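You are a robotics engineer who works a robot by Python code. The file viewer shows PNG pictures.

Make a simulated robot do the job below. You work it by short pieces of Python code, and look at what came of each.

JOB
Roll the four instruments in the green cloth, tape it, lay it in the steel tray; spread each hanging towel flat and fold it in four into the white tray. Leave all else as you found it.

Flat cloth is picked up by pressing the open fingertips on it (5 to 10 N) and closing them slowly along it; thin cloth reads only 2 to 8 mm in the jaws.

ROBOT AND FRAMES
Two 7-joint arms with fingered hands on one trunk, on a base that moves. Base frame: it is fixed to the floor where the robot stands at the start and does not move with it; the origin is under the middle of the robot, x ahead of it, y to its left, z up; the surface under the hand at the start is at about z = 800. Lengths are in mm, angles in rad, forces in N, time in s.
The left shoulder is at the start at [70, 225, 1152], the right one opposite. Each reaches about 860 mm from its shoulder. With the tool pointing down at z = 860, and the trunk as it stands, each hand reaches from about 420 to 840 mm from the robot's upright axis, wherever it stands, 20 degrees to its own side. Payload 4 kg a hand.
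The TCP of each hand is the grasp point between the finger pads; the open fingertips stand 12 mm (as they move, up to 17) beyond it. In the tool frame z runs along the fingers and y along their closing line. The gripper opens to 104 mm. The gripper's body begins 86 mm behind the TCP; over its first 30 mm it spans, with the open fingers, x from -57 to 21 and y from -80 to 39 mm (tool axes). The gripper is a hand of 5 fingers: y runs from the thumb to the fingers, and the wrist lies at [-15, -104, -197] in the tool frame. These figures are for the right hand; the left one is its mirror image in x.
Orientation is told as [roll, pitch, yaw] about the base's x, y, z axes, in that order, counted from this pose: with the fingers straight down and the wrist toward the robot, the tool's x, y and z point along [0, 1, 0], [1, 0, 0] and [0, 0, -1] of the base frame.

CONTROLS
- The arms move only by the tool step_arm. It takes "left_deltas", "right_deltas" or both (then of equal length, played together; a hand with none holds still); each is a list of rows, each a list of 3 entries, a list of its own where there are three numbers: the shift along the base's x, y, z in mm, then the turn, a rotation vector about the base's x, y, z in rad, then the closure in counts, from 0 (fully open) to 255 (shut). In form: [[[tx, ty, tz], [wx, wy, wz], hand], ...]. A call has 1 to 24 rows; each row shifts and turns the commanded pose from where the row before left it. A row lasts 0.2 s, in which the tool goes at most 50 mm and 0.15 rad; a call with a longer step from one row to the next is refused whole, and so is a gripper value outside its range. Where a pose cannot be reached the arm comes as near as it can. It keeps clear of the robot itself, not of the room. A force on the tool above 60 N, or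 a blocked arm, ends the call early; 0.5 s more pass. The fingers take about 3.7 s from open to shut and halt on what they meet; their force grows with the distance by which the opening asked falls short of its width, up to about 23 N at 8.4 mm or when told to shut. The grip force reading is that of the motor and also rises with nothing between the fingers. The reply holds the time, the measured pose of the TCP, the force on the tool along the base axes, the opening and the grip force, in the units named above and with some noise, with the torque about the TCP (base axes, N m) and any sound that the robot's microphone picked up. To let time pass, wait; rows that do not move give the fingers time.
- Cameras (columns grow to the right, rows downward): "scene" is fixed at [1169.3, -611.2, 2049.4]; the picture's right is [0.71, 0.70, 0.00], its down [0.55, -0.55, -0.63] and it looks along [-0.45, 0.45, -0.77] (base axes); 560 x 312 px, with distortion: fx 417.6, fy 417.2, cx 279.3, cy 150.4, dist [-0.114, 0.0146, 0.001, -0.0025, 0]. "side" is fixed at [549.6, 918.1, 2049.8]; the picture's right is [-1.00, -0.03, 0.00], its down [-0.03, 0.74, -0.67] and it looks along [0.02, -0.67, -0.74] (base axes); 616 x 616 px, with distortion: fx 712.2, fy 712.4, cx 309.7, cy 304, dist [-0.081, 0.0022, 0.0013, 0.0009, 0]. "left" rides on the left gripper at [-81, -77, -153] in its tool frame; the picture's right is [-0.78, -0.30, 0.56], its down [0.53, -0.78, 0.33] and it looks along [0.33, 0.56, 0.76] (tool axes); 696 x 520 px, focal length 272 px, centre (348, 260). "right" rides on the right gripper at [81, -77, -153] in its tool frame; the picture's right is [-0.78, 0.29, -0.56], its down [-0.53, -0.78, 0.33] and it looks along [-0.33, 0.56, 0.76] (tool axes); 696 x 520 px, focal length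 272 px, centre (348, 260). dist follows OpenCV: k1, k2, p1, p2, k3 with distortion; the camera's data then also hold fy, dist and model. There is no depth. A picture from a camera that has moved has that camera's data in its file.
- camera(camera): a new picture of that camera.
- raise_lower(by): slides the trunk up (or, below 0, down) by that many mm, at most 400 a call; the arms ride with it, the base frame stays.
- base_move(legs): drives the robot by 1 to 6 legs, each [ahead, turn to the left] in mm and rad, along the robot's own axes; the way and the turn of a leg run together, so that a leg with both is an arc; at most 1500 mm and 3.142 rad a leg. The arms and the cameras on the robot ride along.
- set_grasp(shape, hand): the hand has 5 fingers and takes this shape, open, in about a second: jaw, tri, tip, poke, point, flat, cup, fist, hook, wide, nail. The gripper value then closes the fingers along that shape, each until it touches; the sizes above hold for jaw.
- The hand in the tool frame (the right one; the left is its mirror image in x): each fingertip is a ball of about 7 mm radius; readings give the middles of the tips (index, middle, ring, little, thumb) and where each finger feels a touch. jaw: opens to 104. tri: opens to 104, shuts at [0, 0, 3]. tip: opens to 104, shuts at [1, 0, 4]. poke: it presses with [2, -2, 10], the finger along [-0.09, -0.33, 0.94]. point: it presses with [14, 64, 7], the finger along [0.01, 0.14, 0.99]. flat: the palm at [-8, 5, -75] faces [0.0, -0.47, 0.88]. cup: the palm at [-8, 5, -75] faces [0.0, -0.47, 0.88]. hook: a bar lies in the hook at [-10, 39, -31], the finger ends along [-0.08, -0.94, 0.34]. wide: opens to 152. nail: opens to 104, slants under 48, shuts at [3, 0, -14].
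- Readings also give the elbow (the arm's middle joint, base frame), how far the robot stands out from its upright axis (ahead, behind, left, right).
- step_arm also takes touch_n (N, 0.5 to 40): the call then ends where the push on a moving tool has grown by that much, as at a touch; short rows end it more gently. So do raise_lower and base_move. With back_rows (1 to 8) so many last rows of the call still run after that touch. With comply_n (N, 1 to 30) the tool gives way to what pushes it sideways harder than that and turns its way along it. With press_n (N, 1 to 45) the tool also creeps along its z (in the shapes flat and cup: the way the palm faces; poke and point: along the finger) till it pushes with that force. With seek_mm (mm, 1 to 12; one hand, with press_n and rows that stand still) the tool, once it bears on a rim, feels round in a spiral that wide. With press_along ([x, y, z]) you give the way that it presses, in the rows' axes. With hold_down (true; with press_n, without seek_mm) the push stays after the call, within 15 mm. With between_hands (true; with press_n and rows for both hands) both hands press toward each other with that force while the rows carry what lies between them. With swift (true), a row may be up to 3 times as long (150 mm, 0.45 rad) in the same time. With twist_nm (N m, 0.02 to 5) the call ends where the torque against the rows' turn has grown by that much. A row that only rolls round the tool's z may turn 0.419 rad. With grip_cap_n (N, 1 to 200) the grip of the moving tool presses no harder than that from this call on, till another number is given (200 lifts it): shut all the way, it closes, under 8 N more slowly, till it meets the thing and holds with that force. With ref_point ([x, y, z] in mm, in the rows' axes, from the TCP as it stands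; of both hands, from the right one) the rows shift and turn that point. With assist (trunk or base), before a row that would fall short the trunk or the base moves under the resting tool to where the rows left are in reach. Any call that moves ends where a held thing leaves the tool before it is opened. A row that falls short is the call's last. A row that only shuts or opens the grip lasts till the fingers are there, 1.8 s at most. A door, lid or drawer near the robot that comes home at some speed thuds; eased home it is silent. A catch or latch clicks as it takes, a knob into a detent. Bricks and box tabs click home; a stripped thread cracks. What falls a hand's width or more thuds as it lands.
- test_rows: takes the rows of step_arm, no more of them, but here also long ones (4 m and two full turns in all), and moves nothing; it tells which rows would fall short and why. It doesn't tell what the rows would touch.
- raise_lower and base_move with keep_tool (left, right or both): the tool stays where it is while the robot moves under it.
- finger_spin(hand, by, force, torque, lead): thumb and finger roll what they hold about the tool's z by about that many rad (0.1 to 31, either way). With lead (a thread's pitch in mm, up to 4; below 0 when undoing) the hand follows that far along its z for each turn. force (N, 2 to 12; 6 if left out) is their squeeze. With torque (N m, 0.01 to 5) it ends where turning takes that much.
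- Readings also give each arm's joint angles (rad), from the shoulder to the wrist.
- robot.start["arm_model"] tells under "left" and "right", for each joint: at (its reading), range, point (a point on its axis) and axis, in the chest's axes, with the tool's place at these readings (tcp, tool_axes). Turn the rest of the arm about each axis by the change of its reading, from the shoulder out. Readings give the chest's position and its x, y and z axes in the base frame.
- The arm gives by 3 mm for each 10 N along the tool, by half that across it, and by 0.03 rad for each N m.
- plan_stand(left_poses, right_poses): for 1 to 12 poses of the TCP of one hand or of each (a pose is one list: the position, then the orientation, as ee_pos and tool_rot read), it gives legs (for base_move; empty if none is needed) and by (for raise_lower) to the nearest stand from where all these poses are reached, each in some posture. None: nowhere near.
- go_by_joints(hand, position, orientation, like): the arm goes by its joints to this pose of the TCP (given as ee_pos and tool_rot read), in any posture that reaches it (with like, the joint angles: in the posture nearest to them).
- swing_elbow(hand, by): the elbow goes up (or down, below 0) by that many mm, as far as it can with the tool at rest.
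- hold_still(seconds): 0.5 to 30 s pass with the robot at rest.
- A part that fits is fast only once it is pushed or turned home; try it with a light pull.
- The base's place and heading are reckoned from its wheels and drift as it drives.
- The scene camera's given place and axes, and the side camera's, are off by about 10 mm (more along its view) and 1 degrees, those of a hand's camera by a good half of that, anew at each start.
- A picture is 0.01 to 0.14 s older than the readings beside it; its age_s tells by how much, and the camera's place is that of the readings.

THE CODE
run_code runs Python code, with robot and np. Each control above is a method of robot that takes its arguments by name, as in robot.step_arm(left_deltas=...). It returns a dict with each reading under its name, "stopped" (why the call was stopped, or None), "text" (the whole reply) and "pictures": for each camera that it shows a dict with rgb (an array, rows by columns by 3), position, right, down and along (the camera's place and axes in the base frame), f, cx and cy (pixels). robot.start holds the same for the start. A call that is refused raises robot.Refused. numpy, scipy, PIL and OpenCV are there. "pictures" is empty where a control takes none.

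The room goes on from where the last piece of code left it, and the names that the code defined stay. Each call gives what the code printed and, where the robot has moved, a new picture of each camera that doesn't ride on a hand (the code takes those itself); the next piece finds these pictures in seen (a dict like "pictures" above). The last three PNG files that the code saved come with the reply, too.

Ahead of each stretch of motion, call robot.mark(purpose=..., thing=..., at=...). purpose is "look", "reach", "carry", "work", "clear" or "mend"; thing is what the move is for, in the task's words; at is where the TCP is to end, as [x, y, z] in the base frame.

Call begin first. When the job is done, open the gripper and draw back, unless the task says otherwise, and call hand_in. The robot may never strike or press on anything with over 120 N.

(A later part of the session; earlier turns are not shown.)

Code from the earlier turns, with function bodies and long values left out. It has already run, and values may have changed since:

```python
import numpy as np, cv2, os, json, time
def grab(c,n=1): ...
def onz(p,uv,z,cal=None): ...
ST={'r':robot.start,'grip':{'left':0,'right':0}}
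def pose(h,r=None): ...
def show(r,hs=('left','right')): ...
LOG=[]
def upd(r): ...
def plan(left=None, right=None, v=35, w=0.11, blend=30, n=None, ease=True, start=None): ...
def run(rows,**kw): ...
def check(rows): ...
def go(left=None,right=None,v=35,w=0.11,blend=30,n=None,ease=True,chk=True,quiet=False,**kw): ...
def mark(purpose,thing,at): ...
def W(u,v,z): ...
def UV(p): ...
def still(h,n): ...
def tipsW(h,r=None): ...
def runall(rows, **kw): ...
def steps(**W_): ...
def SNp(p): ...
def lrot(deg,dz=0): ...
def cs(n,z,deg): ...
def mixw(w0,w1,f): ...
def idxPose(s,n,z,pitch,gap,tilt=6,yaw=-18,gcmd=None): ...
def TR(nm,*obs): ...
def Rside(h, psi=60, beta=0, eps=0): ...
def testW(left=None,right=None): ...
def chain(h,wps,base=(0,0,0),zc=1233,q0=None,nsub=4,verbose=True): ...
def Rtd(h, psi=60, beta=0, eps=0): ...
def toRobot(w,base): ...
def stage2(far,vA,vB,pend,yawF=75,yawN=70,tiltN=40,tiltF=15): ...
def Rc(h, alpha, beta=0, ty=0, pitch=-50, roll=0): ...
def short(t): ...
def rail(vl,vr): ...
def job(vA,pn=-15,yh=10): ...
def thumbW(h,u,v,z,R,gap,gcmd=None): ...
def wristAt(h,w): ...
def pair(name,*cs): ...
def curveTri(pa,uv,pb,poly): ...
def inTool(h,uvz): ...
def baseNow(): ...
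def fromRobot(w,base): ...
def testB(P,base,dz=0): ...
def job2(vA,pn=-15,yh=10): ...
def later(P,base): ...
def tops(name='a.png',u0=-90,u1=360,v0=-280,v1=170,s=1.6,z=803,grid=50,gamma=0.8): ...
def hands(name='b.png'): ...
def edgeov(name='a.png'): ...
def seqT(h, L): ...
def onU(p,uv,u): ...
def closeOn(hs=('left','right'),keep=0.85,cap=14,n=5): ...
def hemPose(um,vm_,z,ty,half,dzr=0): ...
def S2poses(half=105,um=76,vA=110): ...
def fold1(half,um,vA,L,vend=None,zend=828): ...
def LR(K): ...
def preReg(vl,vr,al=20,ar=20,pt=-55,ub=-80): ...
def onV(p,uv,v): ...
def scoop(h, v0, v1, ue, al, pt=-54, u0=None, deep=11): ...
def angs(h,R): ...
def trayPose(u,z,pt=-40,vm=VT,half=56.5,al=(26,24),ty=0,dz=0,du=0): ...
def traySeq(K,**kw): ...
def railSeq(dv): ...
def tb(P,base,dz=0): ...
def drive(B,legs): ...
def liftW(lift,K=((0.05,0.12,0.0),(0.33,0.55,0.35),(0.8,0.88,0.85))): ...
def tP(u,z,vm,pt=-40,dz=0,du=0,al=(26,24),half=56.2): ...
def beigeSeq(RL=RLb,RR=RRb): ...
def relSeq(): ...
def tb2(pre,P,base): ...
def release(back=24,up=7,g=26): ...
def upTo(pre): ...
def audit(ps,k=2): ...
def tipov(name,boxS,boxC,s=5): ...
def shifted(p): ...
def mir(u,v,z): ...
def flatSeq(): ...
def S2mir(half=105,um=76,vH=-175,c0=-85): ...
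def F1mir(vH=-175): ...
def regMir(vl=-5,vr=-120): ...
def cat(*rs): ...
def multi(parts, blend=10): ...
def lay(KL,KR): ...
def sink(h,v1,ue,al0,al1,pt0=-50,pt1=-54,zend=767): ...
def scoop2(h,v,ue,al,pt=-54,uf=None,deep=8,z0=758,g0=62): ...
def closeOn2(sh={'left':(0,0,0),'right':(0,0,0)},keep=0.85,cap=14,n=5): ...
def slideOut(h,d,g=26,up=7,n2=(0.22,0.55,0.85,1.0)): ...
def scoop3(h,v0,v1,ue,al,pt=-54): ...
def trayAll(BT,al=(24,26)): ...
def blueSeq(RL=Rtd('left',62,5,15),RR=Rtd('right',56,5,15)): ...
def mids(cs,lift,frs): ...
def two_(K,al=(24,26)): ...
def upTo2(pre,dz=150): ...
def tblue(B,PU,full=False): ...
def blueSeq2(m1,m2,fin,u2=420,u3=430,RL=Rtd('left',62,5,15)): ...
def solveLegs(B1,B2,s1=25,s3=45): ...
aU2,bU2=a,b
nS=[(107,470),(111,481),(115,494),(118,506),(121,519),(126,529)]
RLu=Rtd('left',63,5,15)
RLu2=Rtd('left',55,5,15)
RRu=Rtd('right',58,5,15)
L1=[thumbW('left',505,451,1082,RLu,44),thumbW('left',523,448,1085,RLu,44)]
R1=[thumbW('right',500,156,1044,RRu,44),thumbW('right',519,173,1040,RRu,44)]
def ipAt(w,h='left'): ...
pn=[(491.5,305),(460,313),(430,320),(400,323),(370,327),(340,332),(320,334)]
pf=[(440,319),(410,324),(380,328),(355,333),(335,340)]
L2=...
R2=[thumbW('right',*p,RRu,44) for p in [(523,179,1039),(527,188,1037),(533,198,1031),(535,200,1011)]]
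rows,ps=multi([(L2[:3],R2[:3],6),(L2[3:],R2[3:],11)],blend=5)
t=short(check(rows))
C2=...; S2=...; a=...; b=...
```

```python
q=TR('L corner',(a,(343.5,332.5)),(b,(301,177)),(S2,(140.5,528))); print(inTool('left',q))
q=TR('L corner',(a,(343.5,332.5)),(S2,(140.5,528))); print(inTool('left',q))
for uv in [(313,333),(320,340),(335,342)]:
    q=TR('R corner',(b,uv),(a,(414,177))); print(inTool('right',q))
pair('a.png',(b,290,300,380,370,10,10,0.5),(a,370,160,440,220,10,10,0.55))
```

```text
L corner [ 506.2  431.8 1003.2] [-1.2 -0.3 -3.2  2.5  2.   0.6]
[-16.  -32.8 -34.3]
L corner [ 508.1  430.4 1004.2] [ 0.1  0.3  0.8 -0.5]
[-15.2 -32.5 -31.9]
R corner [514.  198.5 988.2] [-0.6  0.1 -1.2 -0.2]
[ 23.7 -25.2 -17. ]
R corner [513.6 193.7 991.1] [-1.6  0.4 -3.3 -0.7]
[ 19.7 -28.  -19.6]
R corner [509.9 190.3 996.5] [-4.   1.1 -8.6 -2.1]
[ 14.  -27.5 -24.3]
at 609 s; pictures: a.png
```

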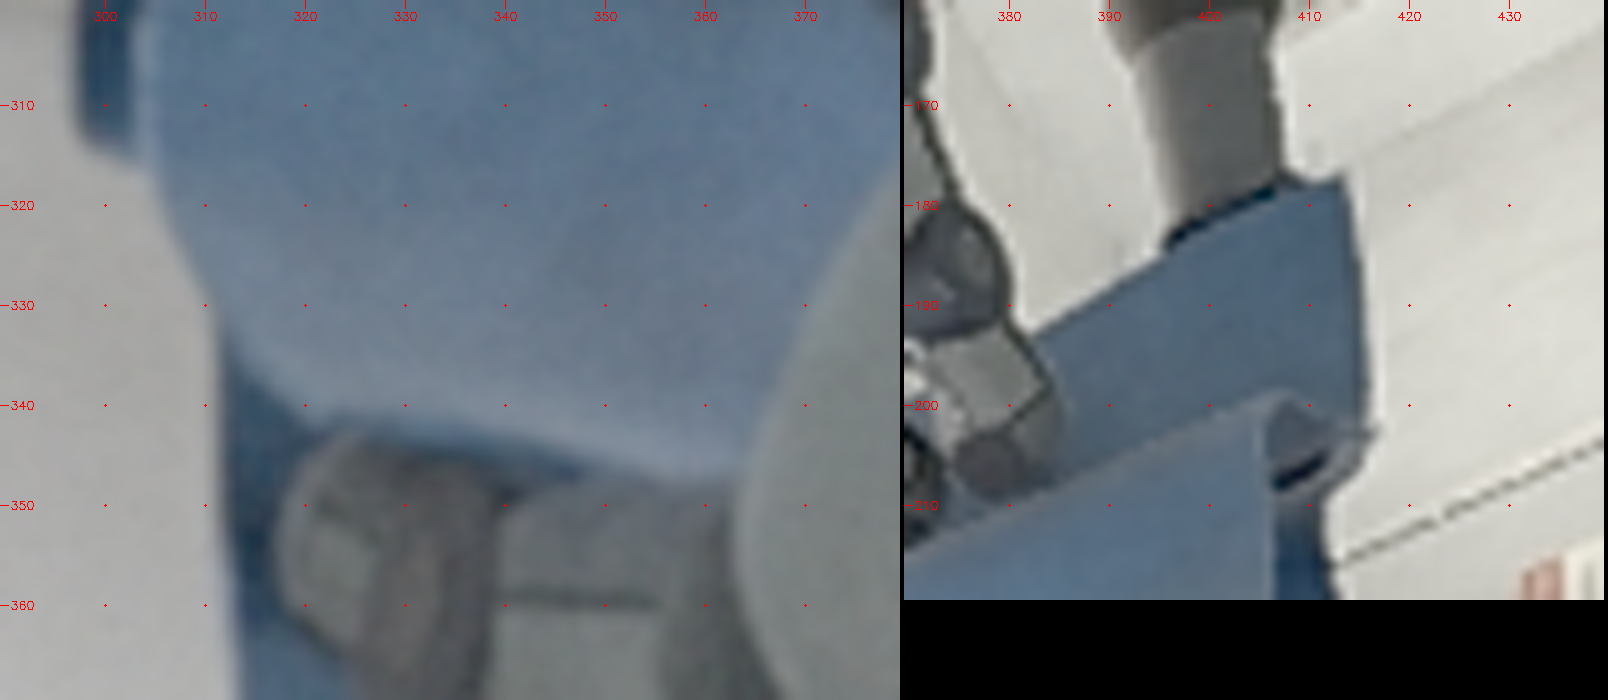

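```python
W_={}
for h,keep,dz in (('left',0.65,-3),('right',0.4,2)):
    p,R=pose(h); d=(ST['r'][h+'_finger_gap']/2+2)*keep
    W_[h]=[(p-R[:,1]*d*min(1,(i+0.6)/5)+R[:,2]*dz*min(1,(i+1)/3),R,0) for i in range(6)]
print(short(testW(**W_)))
r=run(steps(**W_),grip_cap_n=14)
for k in range(3):
    if all(r[h+'_finger_force']>10.5 for h in W_): break
    r=run({h:still(h,2) for h in W_})
show(r); print(UV(pose('left')[0]),UV(pose('right')[0]))
a=grab('left',2); b=grab('right',2); S2=grab('side',2); C2=grab('scene',2)
pair('a.png',(a,280,140,460,400,4.2,10,0.55),(b,250,140,420,400,4.2,10,0.55))
pair('b.png',(S2,88,455,165,545,10,10,0.55),(C2,380,120,440,180,12,10,0.6))
```

```text
l:row 1, 3, 6  4.0
t 612.2 stopped: None
  left [ 849.6  409.2 1029.5] rpy [  94.5  -15.1 -121.6] F [-1.5  1.   4.1] gap 0.0 gf 14.2
  right [ 859.2  239.7 1018.8] rpy [-93.7 -15.6 125. ] F [ 2.9 -2.6  2.8] gap 0.0 gf 14.0
   left_mean force [-1.51, 1.08, 4.09]
   right_mean force [2.87, -2.79, 2.79]
   left joints allow a turn about the tool's z of [2.443, 0.0]
   right joints allow a turn about the tool's z of [0.698, -4.363]
[ 518.3  391.2 1029.5] [ 518.7  221.4 1018.8]
at 616 s; pictures: scene, side, a.png, b.png
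```

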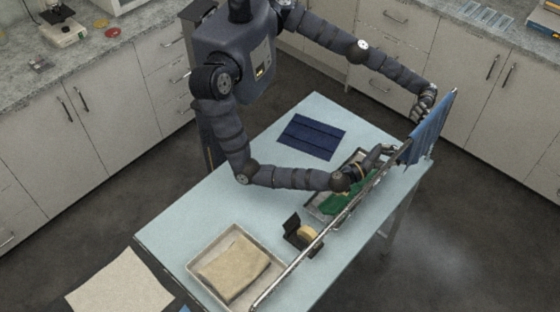

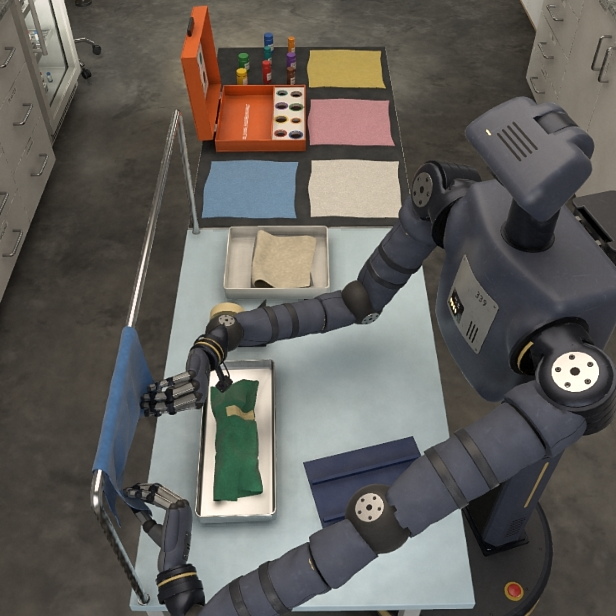

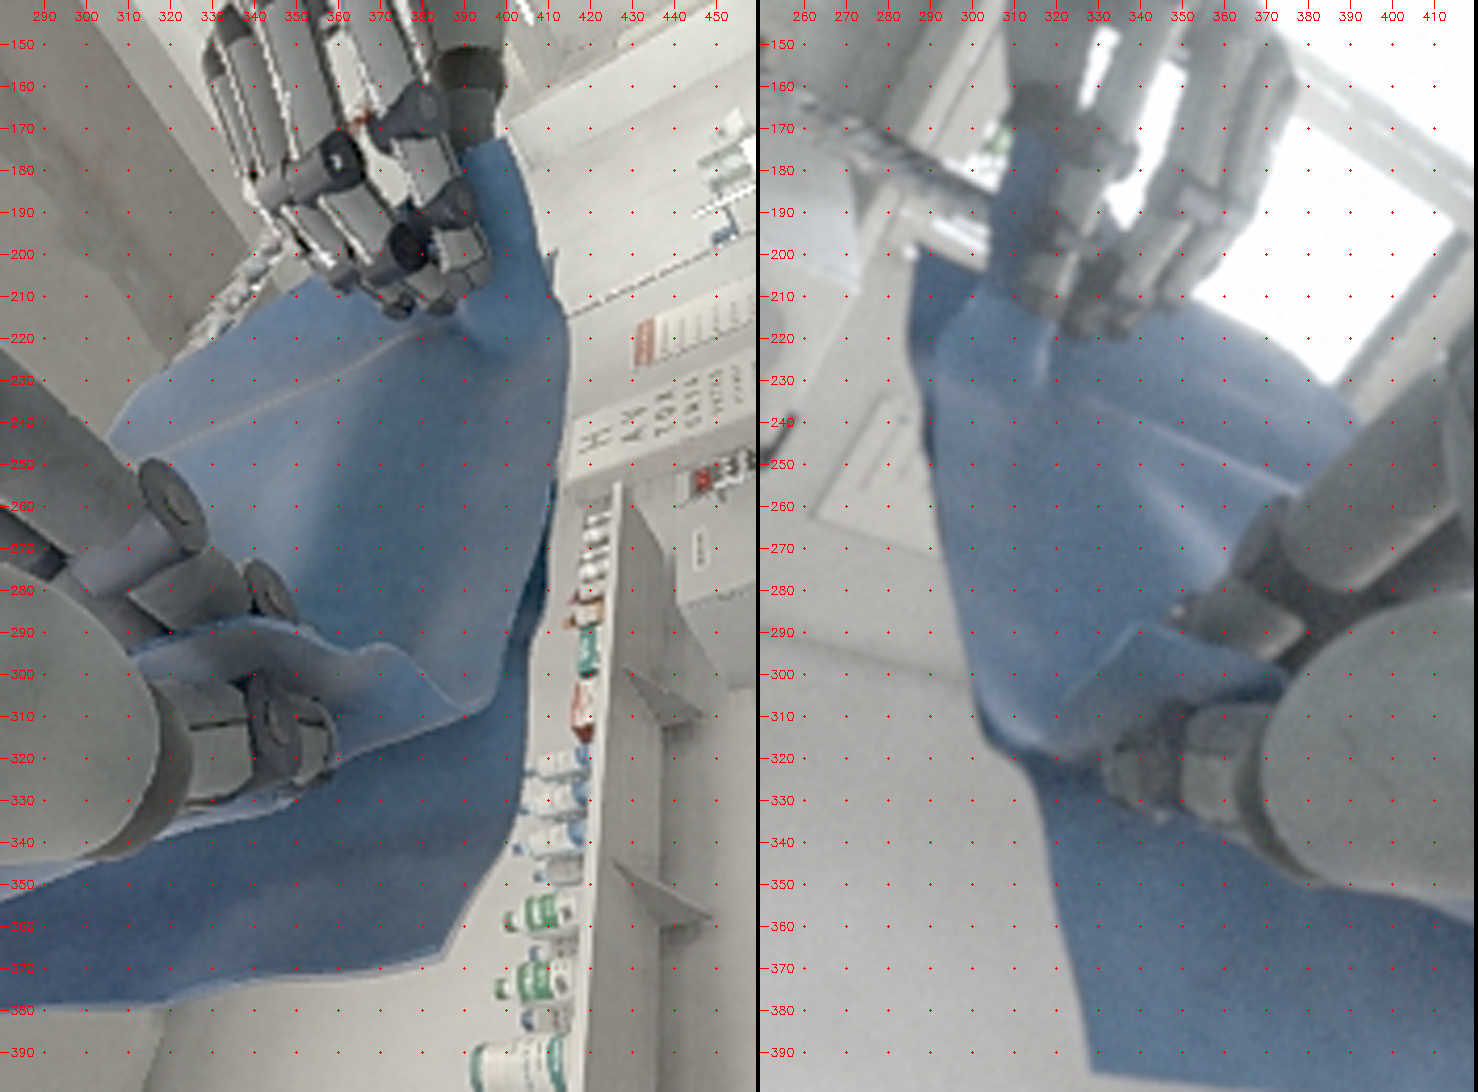

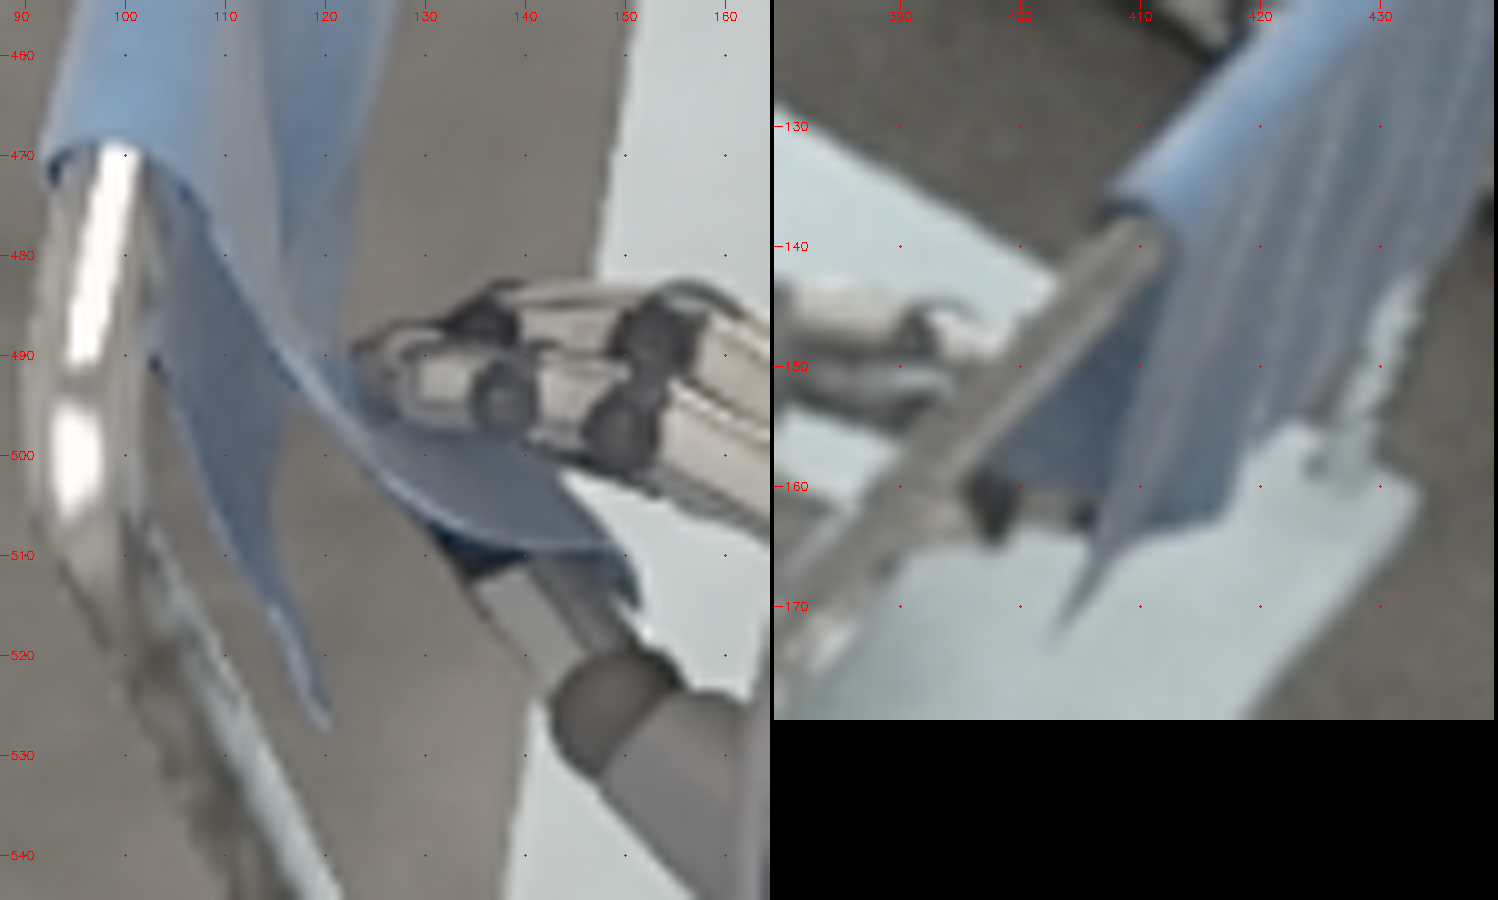

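```python
print(ST['r']['left_joint angles'],ST['r']['right_joint angles'])
print([j['range'] for j in robot.start['arm_model']['left']['joints']] if 'joints' in robot.start['arm_model']['left'] else robot.start['arm_model']['left'].keys())
def suU(a1=(64,10,18),a2=(72,16,22),a3=(85,50,45),fin=(45,-45)):
    return {'left':[(W(488,393,1048),Rtd('left',*a1)),(W(455,395,1082),Rtd('left',*a2)),(W(420,397,1172),Rtd('left',*a3)),(W(430,398,1290),Rc('left',fin[0],0,0,fin[1]))],
     'right':[(W(488,217,1038),Rtd('right',62,10,17)),(W(455,212,1075),Rtd('right',66,16,20)),(W(420,208,1170),Rtd('right',66,52,38)),(W(430,206,1288),Rc('right',45,0,0,-45))]}
for args in [{},dict(a1=(66,10,22),a2=(75,18,28)),dict(a1=(70,8,24),a2=(80,18,32)),dict(a1=(66,14,25),a2=(78,25,35),a3=(85,50,50))]:
    S_=suU(**args); rows,ps=plan(S_['left'],S_['right'],v=24,w=0.11,blend=30); print(args,len(rows['left']),short(check(rows)))
```

```text
[1.197, 0.206, -1.604, 0.148, -2.88, -1.646, 2.939] [0.344, 0.154, -0.187, 1.515, 1.812, -0.693, -2.817]
dict_keys(['at', 'range', 'point', 'axis', 'slides', 'tcp', 'tool_axes'])
{} 18 OK
{'a1': (66, 10, 22), 'a2': (75, 18, 28)} 18 OK
{'a1': (70, 8, 24), 'a2': (80, 18, 32)} 19 OK
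{'a1': (66, 14, 25), 'a2': (78, 25, 35), 'a3': (85, 50, 50)} 20 OK
at 620 s; pictures: scene, side
```

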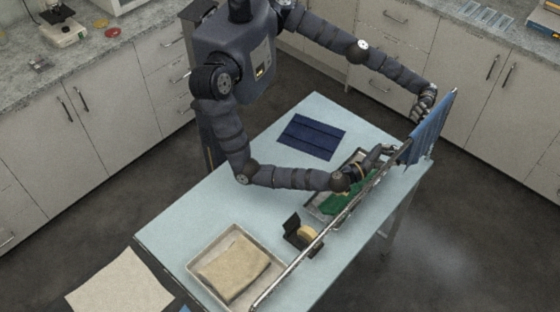

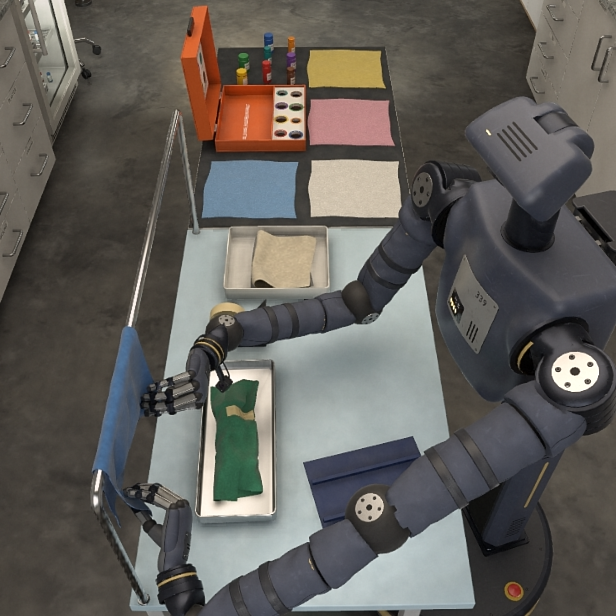

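```python
import inspect,time
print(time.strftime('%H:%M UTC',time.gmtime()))
show()
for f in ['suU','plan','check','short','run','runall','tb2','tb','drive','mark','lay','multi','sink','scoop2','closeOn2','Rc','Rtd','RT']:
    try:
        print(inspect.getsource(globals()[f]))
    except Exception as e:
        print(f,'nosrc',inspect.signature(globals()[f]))
```

```text
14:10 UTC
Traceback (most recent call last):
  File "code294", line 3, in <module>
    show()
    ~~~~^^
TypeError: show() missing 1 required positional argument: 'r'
at 620 s; pictures: none, as the robot has not moved
```

```python
print(pose('left'),pose('right'))
```

```text
(array([ 849.6,  409.2, 1029.5]), array([[ 0.1, -0.5,  0.9],
       [ 0.3, -0.8, -0.5],
       [ 1. ,  0.3,  0.1]])) (array([ 859.2,  239.7, 1018.8]), array([[-0.1, -0.6,  0.8],
       [ 0.3,  0.8,  0.6],
       [-1. ,  0.3,  0.1]]))
at 620 s; pictures: none, as the robot has not moved
```

```python
S2=grab('scene',3); C2=grab('side',3); a=grab('left',2); b=grab('right',2)
hands('b.png'); pair('a.png',(S2,0,0,560,312,2,0,0.8),(C2,0,0,616,616,1,0,0.8))
show(ST['r'])
S_=suU(); rows,ps=plan(S_['left'],S_['right'],v=24,w=0.11,blend=30)
print(short(check(rows)),len(rows['left']))
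audit(ps)
print(baseNow(), drive(baseNow(),[(-240,0),(-70,-31)]))
```

```text
t 612.2 stopped: None
  left [ 849.6  409.2 1029.5] rpy [  94.5  -15.1 -121.6] F [-1.5  1.   4.1] gap 0.0 gf 14.2
  right [ 859.2  239.7 1018.8] rpy [-93.7 -15.6 125. ] F [ 2.9 -2.6  2.8] gap 0.0 gf 14.0
   left_mean force [-1.51, 1.08, 4.09]
   right_mean force [2.87, -2.79, 2.79]
   left joints allow a turn about the tool's z of [2.443, 0.0]
   right joints allow a turn about the tool's z of [0.698, -4.363]
OK 18
0 L [ 518.  391. 1030.] cam [427. 516. 920.] R [ 519.  221. 1019.] cam [420. 101. 911.] camsep 415
2 L [ 493.  393. 1046.] cam [375. 501. 944.] R [ 493.  218. 1036.] cam [378. 106. 935.] camsep 395
4 L [ 462.  395. 1077.] cam [316. 481. 991.] R [ 462.  213. 1069.] cam [328. 114. 979.] camsep 367
6 L [ 448.  395. 1101.] cam [ 282.  461. 1038.] R [ 448.  211. 1094.] cam [ 297.  124. 1021.] camsep 338
8 L [ 439.  396. 1123.] cam [ 258.  441. 1089.] R [ 439.  210. 1119.] cam [ 274.  134. 1065.] camsep 308
10 L [ 430.  396. 1147.] cam [ 242.  422. 1144.] R [ 430.  209. 1143.] cam [ 255.  144. 1112.] camsep 280
12 L [ 424.  397. 1170.] cam [ 237.  405. 1201.] R [ 424.  208. 1168.] cam [ 243.  153. 1161.] camsep 255
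14 L [ 424.  397. 1215.] cam [ 241.  421. 1259.] R [ 424.  207. 1213.] cam [ 243.  154. 1230.] camsep 269
16 L [ 428.  398. 1262.] cam [ 251.  443. 1313.] R [ 428.  206. 1260.] cam [ 251.  151. 1300.] camsep 292
18 L [ 430.  398. 1290.] cam [ 258.  456. 1344.] R [ 430.  206. 1288.] cam [ 258.  148. 1342.] camsep 307
(211.2, 88.4, np.float64(19.1543020371451)) (np.float64(-84.5), np.float64(5.2), np.float64(-11.8))
at 623 s; pictures: scene, side, b.png, a.png
```

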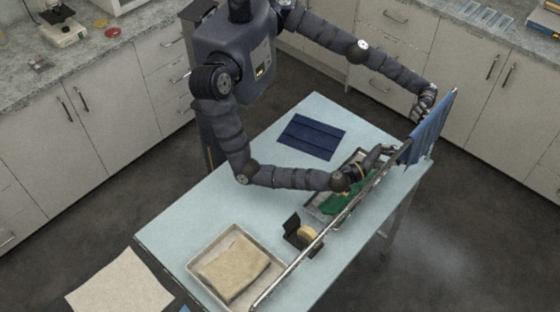

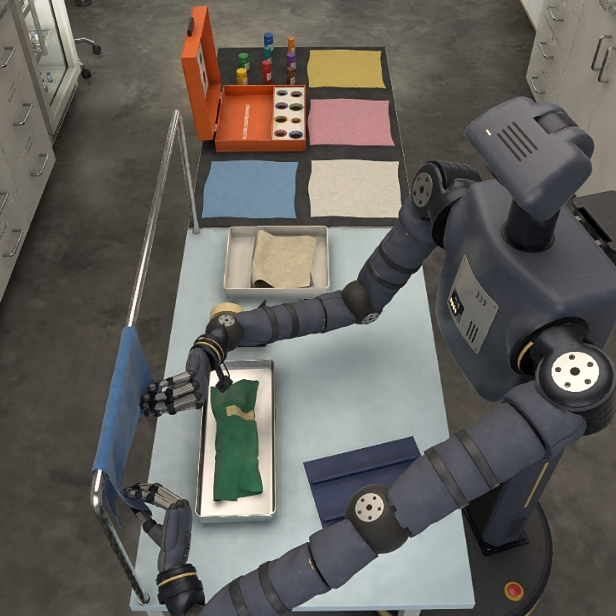

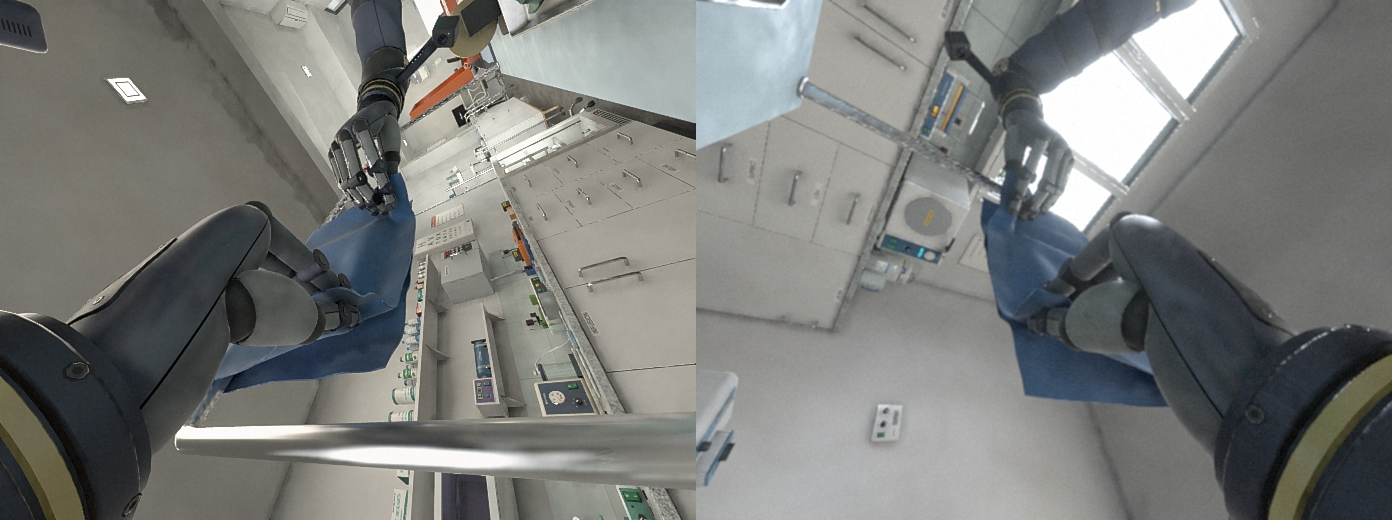

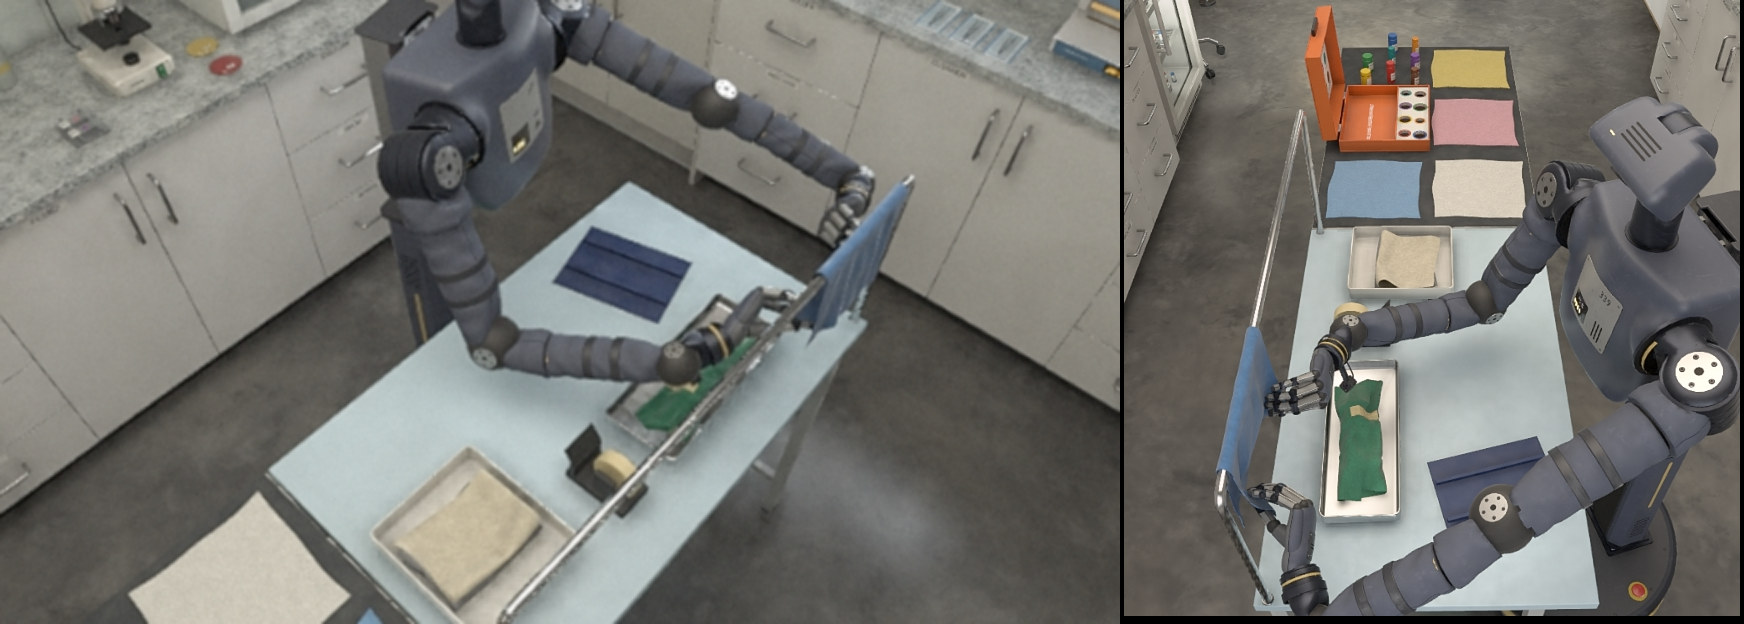

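```python
mark('carry','blue towel',W(430,302,1289))
r=runall(rows); show(r)
S2=grab('scene',3); C2=grab('side',3); a=grab('left',2); b=grab('right',2)
hands('b.png')
print(r['left_joints'] if 'left_joints' in r else [k for k in r])
```

```text
t 626.7 stopped: None
  left [ 760.6  411.  1289.9] rpy [ -0.4 -45.1 -41.6] F [-1.4  0.8  1.4] gap 0.0 gf 13.6
  right [ 770.8  220.2 1288. ] rpy [  0.2 -44.9  48. ] F [3.2 0.4 0.3] gap 0.0 gf 14.2
   left joints allow a turn about the tool's z of [5.585, -0.349]
   right joints allow a turn about the tool's z of [1.222, -3.665]
['stopped', 'text', 'time_s', 'left_ee_pos', 'left_tool_rot', 'left_contact_force', 'left_moment', 'left_finger_gap', 'left_finger_force', 'left_shape', 'left_fingertips', 'left_joint angles', 'left_elbow', 'right_ee_pos', 'right_tool_rot', 'right_contact_force', 'right_moment', 'right_finger_gap', 'right_finger_force', 'right_shape', 'right_fingertips', 'right_joint angles', 'right_elbow', "left joints allow a turn about the tool's z of", "right joints allow a turn about the tool's z of", 'trunk travel left (down, up)', 'robot x, y, heading', 'stands out', 'chest position', 'chest axes', 'pictures']
at 627 s; pictures: scene, side, b.png
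```

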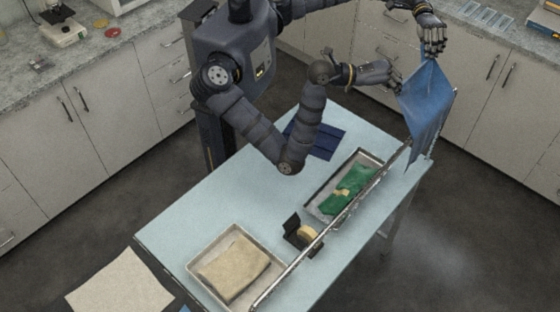

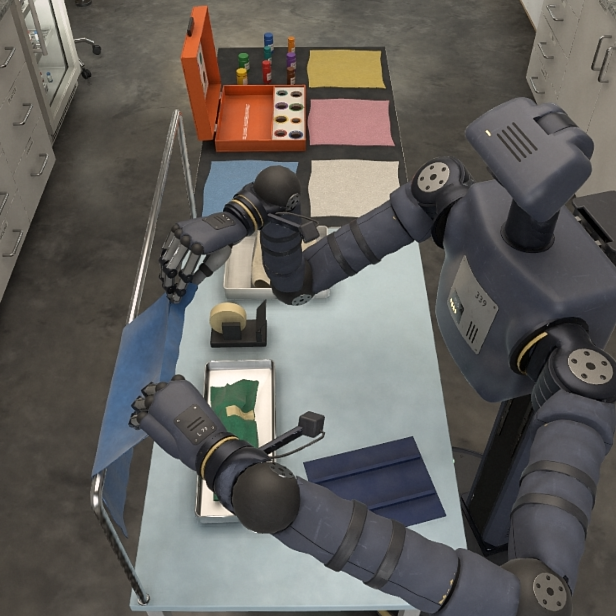

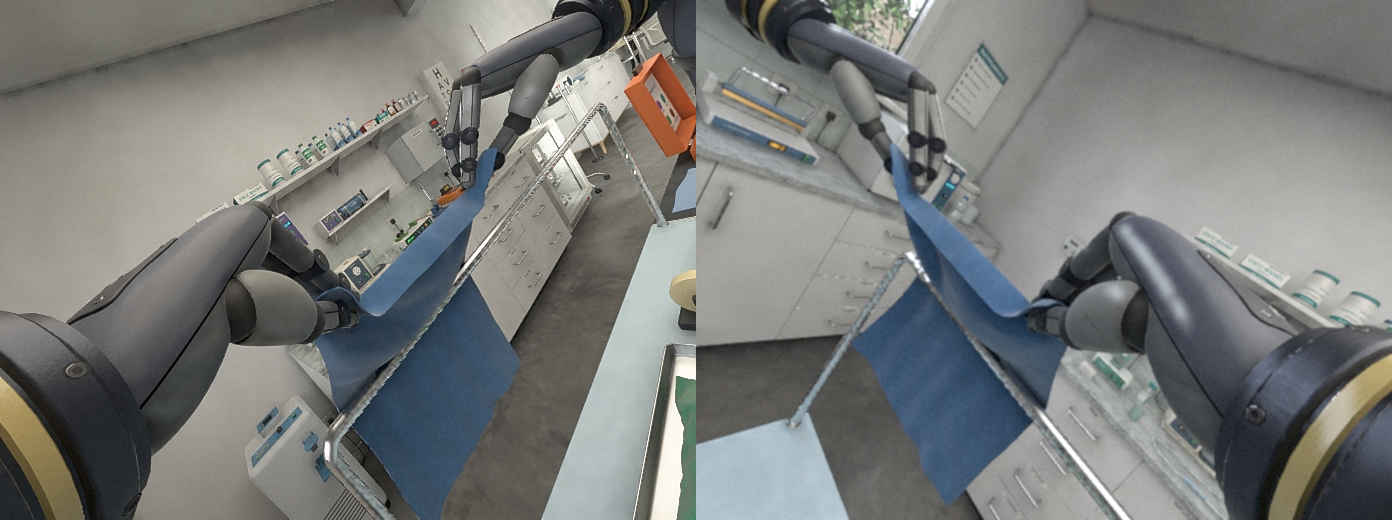

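```python
B1=baseNow(); legs=[(-240,0),(-70,-31)]
BT=drive(B1,legs); print(B1,BT, r['chest position'], r['trunk travel left (down, up)'], r['stands out'])
Bm=drive(B1,legs[:1])
for B_ in (Bm,BT):
    print([UV(fromRobot(toRobot(pose(h),B1),B_)[0]).round(0) for h in ('left','right')])
KL=[(303,10,1197,48,8),(311,21,1160,48,8),(295,21,1152,48,5),(259,21,1122,48,0),(130,21,1002,46,0),(8,20,888,42,0),(-27,16,850,40,0),(-47,12,824,38,0)]
KR=[(303,-183,1190,48,8),(311,-172,1155,48,8),(295,-172,1147,48,5),(259,-172,1118,48,0),(130,-172,1000,46,0),(8,-173,888,46,0),(-27,-177,850,48,0),(-47,-181,824,50,0)]
Lw,Rw=lay(KL,KR)
print(tb({'left':Lw,'right':Rw},BT))
# earlier runs for reference
for i,x in enumerate(LOG):
    if 'left_ee_pos' in x:
        l=UV(np.array(x['left_ee_pos'])); rr=UV(np.array(x['right_ee_pos']))
        if 300<x['time_s']: print(i,x['time_s'],l.round(0),np.degrees(x['left_tool_rot']).round(0),rr.round(0),np.degrees(x['right_tool_rot']).round(0),np.round(x['robot x, y, heading'],2),round(x['chest position'][2]),x['left_finger_gap'],x['right_finger_gap'])
```

```text
.  -13. -118.] [ 528.  -82. 1034.] [-98. -13. 124.] [138.3   0.3   0. ] 1235 0.0 43.6
137 379.7 [ 534.  103. 1018.] [  98.  -13. -118.] [ 537.  -89. 1034.] [-98. -13. 124.] [138.3   0.3   0. ] 1234 0.0 43.6
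138 383.0 [ 534.  104. 1018.] [  98.  -13. -118.] [ 542.  -88. 1030.] [-98. -13. 124.] [138.3   0.3   0. ] 1234 0.0 0.0
139 384.0 [ 534.  103. 1018.] [  98.  -13. -118.] [ 542.  -88. 1029.] [-98. -13. 124.] [138.3   0.3   0. ] 1234 0.0 0.0
140 388.6 [ 415.  101. 1290.] [  0. -45. -42.] [ 416.  -85. 1290.] [ -0. -45.  45.] [138.3   0.3   0. ] 1234 0.0 0.0
141 392.4 [ 193.  -18. 1290.] [  0. -45. -54.] [ 155. -201. 1290.] [ -0. -45.  34.] [-86.2  -0.6  -0.2] 1234 0.0 0.0
142 398.4 [ 300.    1. 1198.] [ -9. -45. -40.] [ 314. -192. 1184.] [  8. -44.  42.] [-86.2  -0.6  -0.2] 1234 0.0 0.0
143 405.6 [ 12.  15. 897.] [ -1. -50. -51.] [  29. -182.  891.] [  1. -50.  58.] [-86.1  -0.6  -0.2] 1234 0.0 0.0
144 406.4 [  5.  15. 890.] [  0. -50. -52.] [  22. -182.  886.] [  0. -50.  58.] [-86.2  -0.6  -0.2] 1234 0.0 0.0
145 408.3 [-47.  14. 824.] [  0. -50. -52.] [ -31. -183.  824.] [  0. -50.  58.] [-86.1  -0.6  -0.2] 1234 0.0 0.0
146 410.8 [-39.  13. 800.] [ -1. -55. -16.] [ -43. -190.  800.] [ -0. -55.  61.] [-86.1  -0.6  -0.2] 1234 49.8 51.2
147 411.8 [-39.  13. 800.] [ -1. -55. -16.] [ -43. -190.  800.] [ -0. -55.  61.] [-86.2  -0.6  -0.2] 1234 49.8 51.2
148 413.9 [-35.  14. 831.] [  0. -53. -17.] [ -37. -188.  832.] [  0. -53.  61.] [-86.1  -0.6  -0.2] 1234 21.0 21.2
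149 415.4 [-40.  17. 822.] [ -0. -53. -17.] [ -40. -193.  823.] [  0. -53.  61.] [-86.2  -0.6  -0.2] 1234 0.0 0.0
150 420.9 [ 181.  118. 1190.] [ -5. -30. -77.] [ -29.  118. 1190.] [ 15. -17.  13.] [-86.2  -0.6  -0.2] 1233 0.0 0.0
151 428.1 [ 177. -108.  962.] [ -3. -25. -69.] [ -32. -107.  949.] [ 15. -20.   3.] [-86.2  -0.6  -0.2] 1234 0.0 0.0
152 431.1 [173.  56. 852.] [ -8. -36. -73.] [-34.  55. 852.] [  6. -42.   7.] [-86.2  -0.6  -0.2] 1234 0.0 0.0
153 432.4 [174.  71. 828.] [ -8. -38. -73.] [-34.  70. 829.] [  5. -46.   7.] [-86.1  -0.6  -0.2] 1233 0.0 0.0
154 435.2 [174. 104. 837.] [ -8. -38. -73.] [-58.  96. 833.] [  5. -46.   7.] [-86.2  -0.6  -0.2] 1234 25.0 28.0
155 438.0 [-61.  62. 803.] [  0. -54. -25.] [-62. -50. 803.] [  0. -54.  25.] [-86.1  -0.6  -0.2] 1234 54.8 54.8
156 440.6 [-41.  59. 830.] [ -1. -54. -24.] [-37. -46. 831.] [  0. -54.  25.] [-86.1  -0.6  -0.2] 1234 31.2 30.8
157 442.0 [-32.  60. 827.] [  0. -54. -25.] [-30. -46. 828.] [ -0. -54.  25.] [-86.2  -0.6  -0.2] 1234 21.6 23.6
158 443.6 [-38.  64. 818.] [  0. -54. -25.] [-37. -49. 819.] [ -0. -54.  25.] [-86.2  -0.6  -0.2] 1234 0.0 0.0
159 447.6 [ 135.   16. 1108.] [ -0. -40.  -3.] [ 173.  -89. 1108.] [  0. -40.  47.] [-86.2  -0.6  -0.2] 1234 0.0 0.0
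160 452.4 [ 262. -284. 1107.] [ -0. -40. -23.] [ 261. -396. 1106.] [  0. -40.  27.] [ 86.2 -96.2  -0.6] 1234 0.0 0.0
161 460.2 [ 383. -289.  930.] [  0. -36. -23.] [ 380. -400.  928.] [ -0. -36.  27.] [ 86.1 -96.2  -0.6] 1234 0.0 0.0
162 463.7 [ 270. -290.  827.] [  0. -32. -23.] [ 275. -402.  827.] [ -0. -32.  27.] [ 86.1 -96.2  -0.6] 1233 0.0 0.0
163 466.6 [ 244. -289.  841.] [  0. -32. -23.] [ 249. -403.  841.] [ -0. -32.  27.] [ 86.1 -96.2  -0.6] 1233 27.2 26.4
164 470.6 [ 280. -332. 1061.] [  87.  -20. -144.] [ 174. -571. 1063.] [-91. -16.  94.] [ 86.1 -96.2  -0.6] 1234 43.6 42.4
165 472.7 [ 459. -152. 1061.] [  87.  -20. -122.] [ 454. -414. 1063.] [-92. -16. 118.] [ 206.5 -142.7   -0.2] 1234 43.6 42.4
166 474.2 [ 507. -178. 1053.] [  88.  -21. -122.] [ 507. -403. 1054.] [-92. -16. 117.] [ 206.4 -142.7   -0.2] 1234 43.6 42.4
167 476.4 [ 525. -204. 1023.] [  88.  -20. -122.] [ 521. -380. 1028.] [-91. -16. 116.] [ 206.5 -142.7   -0.2] 1235 43.6 42.4
168 478.2 [ 530. -196. 1019.] [  88.  -20. -122.] [ 525. -389. 1025.] [-91. -16. 116.] [ 206.5 -142.7   -0.2] 1235 4.0 0.0
169 479.3 [ 530. -196. 1019.] [  88.  -20. -122.] [ 525. -389. 1025.] [-91. -16. 116.] [ 206.5 -142.7   -0.2] 1235 0.0 0.0
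170 483.9 [ 432. -196. 1290.] [  0. -45. -42.] [ 432. -389. 1290.] [ -0. -45.  48.] [ 206.5 -142.7   -0.2] 1235 0.0 0.0
171 491.7 [ 130.   54. 1290.] [  0. -45. -22.] [ 196. -127. 1290.] [  0. -45.  68.] [ -79.8 -117.6    0.2] 1235 0.0 0.0
172 499.0 [ 303.   15. 1196.] [ -8. -45. -39.] [ 303. -187. 1185.] [  8. -44.  45.] [ -79.8 -117.5    0.2] 1235 0.0 0.0
173 505.2 [ 24.  17. 905.] [ -1. -50. -52.] [  37. -186.  900.] [  1. -50.  47.] [ -79.8 -117.5    0.2] 1236 0.0 0.0
174 507.7 [-47.  15. 824.] [  1. -50. -55.] [ -32. -187.  824.] [  1. -50.  45.] [ -79.8 -117.5    0.2] 1236 0.0 0.0
175 510.4 [-45.  -5. 797.] [  0. -54. -55.] [ -37. -203.  797.] [ -0. -54.  23.] [ -79.8 -117.5    0.2] 1235 51.6 51.2
176 511.4 [-45.  -5. 797.] [  0. -54. -55.] [ -37. -203.  797.] [ -0. -54.  23.] [ -79.8 -117.5    0.2] 1235 51.6 51.2
177 512.8 [-44.  -8. 791.] [  0. -54. -55.] [ -34. -202.  790.] [  0. -54.  23.] [ -79.8 -117.5    0.2] 1235 61.8 61.6
178 515.9 [-41.   3. 827.] [ -1. -54. -55.] [ -36. -206.  827.] [ -0. -54.  23.] [ -79.8 -117.5    0.2] 1235 23.2 25.0
179 517.8 [-45.   8. 818.] [ -1. -54. -55.] [ -42. -205.  820.] [ -0. -54.  23.] [ -79.8 -117.5    0.2] 1235 0.0 0.0
180 536.2 [ -36. -176. 1181.] [-15. -17.  -7.] [ 175. -175. 1182.] [  5. -30.  83.] [ -79.8 -117.5    0.2] 1235 0.0 0.0
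181 549.9 [-35.  45. 942.] [-15. -20.   3.] [176.  47. 954.] [  3. -25.  76.] [ -79.8 -117.5    0.2] 1235 0.0 0.0
182 553.5 [ -29. -127.  828.] [ -5. -46.  -1.] [ 183. -117.  828.] [  8. -38.  79.] [ -79.8 -117.5    0.2] 1235 0.0 0.0
183 556.3 [ -64. -139.  835.] [ -5. -46.  -1.] [ 179. -152.  840.] [  8. -38.  79.] [ -79.8 -117.5    0.2] 1235 25.8 26.6
184 559.6 [-61. -12. 803.] [ -1. -54. -20.] [ -63. -121.  803.] [  0. -54.  29.] [ -79.8 -117.5    0.2] 1235 54.8 54.4
185 562.8 [-38. -15. 824.] [  0. -54. -21.] [ -39. -120.  823.] [  0. -54.  29.] [ -79.8 -117.5    0.2] 1236 19.6 22.0
186 564.8 [-31. -14. 826.] [ -0. -54. -21.] [ -39. -119.  826.] [  1. -53.  29.] [ -79.8 -117.5    0.2] 1236 19.6 20.4
187 565.7 [-30. -14. 826.] [ -0. -54. -21.] [ -32. -119.  834.] [ -0. -54.  29.] [ -79.5 -117.5    0.2] 1236 19.6 19.8
188 566.9 [-30. -14. 825.] [ -0. -54. -21.] [ -33. -119.  823.] [ -0. -54.  29.] [ -79.8 -117.5    0.2] 1236 19.6 21.2
189 568.3 [-35. -12. 819.] [ -0. -54. -21.] [ -38. -122.  817.] [  0. -55.  29.] [ -79.8 -117.5    0.2] 1236 0.0 0.0
190 571.8 [-27. -27. 864.] [ -0. -53. -21.] [ -28. -136.  861.] [ -0. -54.  30.] [ -79.8 -117.5    0.2] 1235 0.0 0.0
191 575.8 [  91. -226. 1126.] [  0. -40. -13.] [ 107. -334. 1126.] [  0. -40.  37.] [ -79.8 -117.5    0.2] 1234 0.0 0.0
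192 578.8 [ 235. -287. 1126.] [  0. -40. -21.] [ 236. -396. 1126.] [  0. -40.  29.] [ 89.1 -91.2   0.1] 1234 0.0 0.0
193 586.5 [ 372. -290.  950.] [  0. -36. -21.] [ 374. -398.  950.] [ -0. -36.  29.] [ 89.1 -91.2   0.1] 1235 0.0 0.0
194 590.7 [ 270. -284.  842.] [ -0. -32. -21.] [ 259. -393.  840.] [  0. -32.  29.] [ 89.1 -91.2   0.1] 1234 0.0 0.0
195 593.0 [ 243. -284.  856.] [ -0. -32. -21.] [ 225. -394.  855.] [  0. -32.  29.] [ 89.1 -91.2   0.1] 1234 27.8 26.8
196 596.9 [ 389.   65. 1084.] [  92.  -15. -132.] [ 309. -179. 1058.] [-94. -15. 110.] [ 89.1 -91.2   0.1] 1234 44.6 42.8
197 603.3 [ 458.  417. 1083.] [  92.  -15. -116.] [ 449.  160. 1057.] [-94. -15. 126.] [214.4  86.9   0.3] 1234 44.6 42.8
198 604.9 [ 507.  424. 1093.] [  92.  -16. -114.] [ 501.  197. 1047.] [-94. -15. 125.] [214.4  86.9   0.3] 1234 44.6 42.8
199 608.6 [ 518.  391. 1030.] [  94.  -15. -122.] [ 518.  222. 1019.] [-94. -16. 125.] [214.4  86.9   0.3] 1235 44.6 42.8
200 610.1 [ 518.  391. 1030.] [  94.  -15. -122.] [ 519.  222. 1019.] [-94. -16. 125.] [214.4  86.9   0.3] 1235 33.8 31.2
201 611.3 [ 518.  391. 1030.] [  94.  -15. -122.] [ 519.  221. 1019.] [-94. -16. 125.] [214.4  86.9   0.3] 1235 0.2 0.0
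202 612.2 [ 518.  391. 1030.] [  94.  -15. -122.] [ 519.  221. 1019.] [-94. -16. 125.] [214.4  86.9   0.3] 1235 0.0 0.0
203 626.7 [ 429.  398. 1290.] [ -0. -45. -42.] [ 429.  207. 1288.] [  0. -45.  48.] [214.4  86.9   0.3] 1234 0.0 0.0
at 627 s; pictures: scene, side
```

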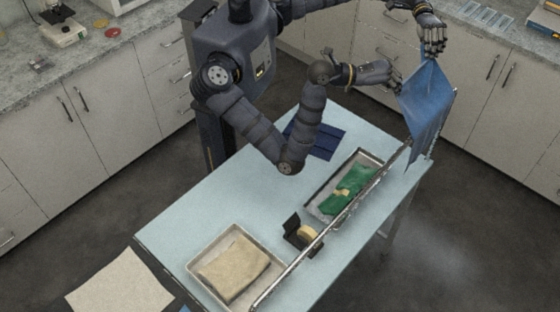

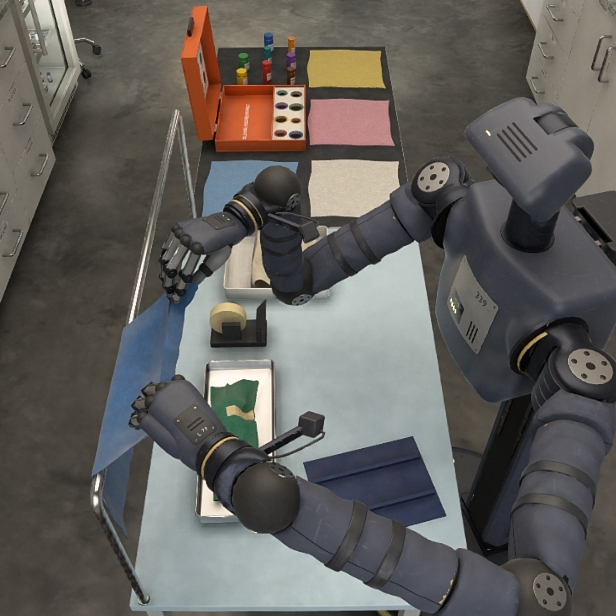

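```python
print(B1,BT, r['chest position'], r['trunk travel left (down, up)'], r['stands out'])
for B_ in (Bm,BT):
    print([UV(fromRobot(toRobot(pose(h),B1),B_)[0]).round(0) for h in ('left','right')])
KL=[(303,10,1197,48,8),(311,21,1160,48,8),(295,21,1152,48,5),(259,21,1122,48,0),(130,21,1002,50,0),(8,16,888,54,0),(-27,16,850,55,0),(-47,14,824,55,0)]
KR=[(303,-183,1190,45,8),(311,-172,1155,45,8),(295,-172,1147,45,5),(259,-172,1118,48,0),(130,-172,1000,50,0),(8,-177,888,54,0),(-27,-177,850,55,0),(-47,-179,824,55,0)]
Lw,Rw=lay(KL,KR)
print(tb({'left':Lw,'right':Rw},BT))
print(r['left_joint angles'],r['right_joint angles'],UV(np.array(r['left_elbow'])),UV(np.array(r['right_elbow'])))
for i in (140,141,142,145): print(i,np.round(LOG[i]['left_joint angles'],2),np.round(LOG[i]['right_joint angles'],2))
```

```text
(211.2, 88.4, np.float64(19.1543020371451)) (np.float64(-84.5), np.float64(5.2), np.float64(-11.8)) [211.2, 88.4, 1234.1] [-729.0, 211.0] [670.0, 270.0, 550.0, 320.0]
[array([ 199.,  332., 1290.]), array([ 199.,  141., 1288.])]
[array([ 200.,   -2., 1290.]), array([ 101., -166., 1288.])]
OK
[1.651, 0.916, -1.314, 1.531, -0.74, 0.632, 2.395] [0.946, 0.112, -0.243, 2.122, 0.471, -1.51, 0.192] [   6.4  641.  1257. ] [ 268.7  -46.2 1058. ]
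140 [ 2.4  0.8 -2.3  1.8  0.3 -0.   1.7] [ 2.3  0.8 -2.2  1.8  0.7 -0.   1.3]
141 [ 2.4  0.9 -2.3  1.8  0.3 -0.   1.7] [ 2.3  0.8 -2.2  1.8  0.7 -0.   1.3]
142 [ 1.9  0.8 -2.   1.5  0.3  0.   1.6] [ 1.8  0.2 -2.2  0.6  0.5  0.8  1.6]
145 [-0.1  0.9 -1.   1.9 -2.  -0.5  2.5] [ 0.9  0.9 -1.8  1.5  0.5  0.8  0.4]
at 627 s; pictures: scene, side
```

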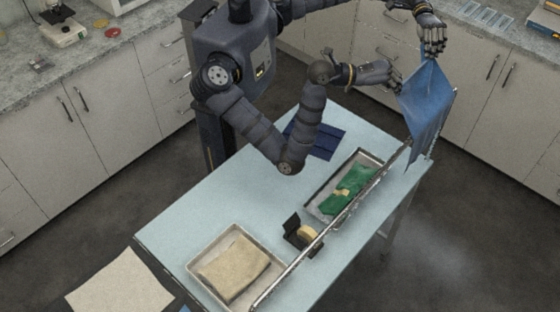

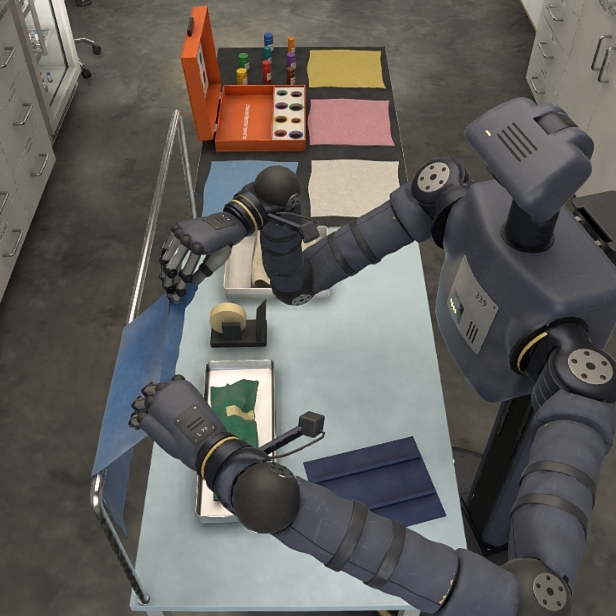

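```python
mark('carry','blue towel',W(150,-84,1289))
r=upd(robot.base_move(legs=[[-240,0],[-70,float(np.radians(-31))]])); show(r)
print(baseNow(),UV(pose('left')[0]),UV(pose('right')[0]))
print(r['left_joint angles'],r['right_joint angles'],UV(np.array(r['left_elbow'])),UV(np.array(r['right_elbow'])))
S2=grab('scene',3); C2=grab('side',3); a=grab('left',2); b=grab('right',2)
hands('b.png')
```

```text
t 631.0 stopped: None
  left [ 553.1   -2.3 1290.1] rpy [ -0.3 -45.1 -72.5] F [-0.9  0.2  0.2] gap 0.0 gf 13.9
  right [ 464.3 -171.7 1288.1] rpy [  0.1 -45.   17.2] F [ 1.2 -2.4  2.3] gap 0.0 gf 14.0
(-83.9, 2.9, np.float64(-11.765016957505292)) [ 199.9   -3.7 1290.1] [ 102.1 -168.  1288.1]
[1.651, 0.918, -1.314, 1.532, -0.74, 0.63, 2.396] [0.944, 0.112, -0.241, 2.121, 0.473, -1.508, 0.19] [ -38.4  423.1 1257. ] [-165.8 -301.  1057. ]
at 633 s; pictures: scene, side, b.png
```

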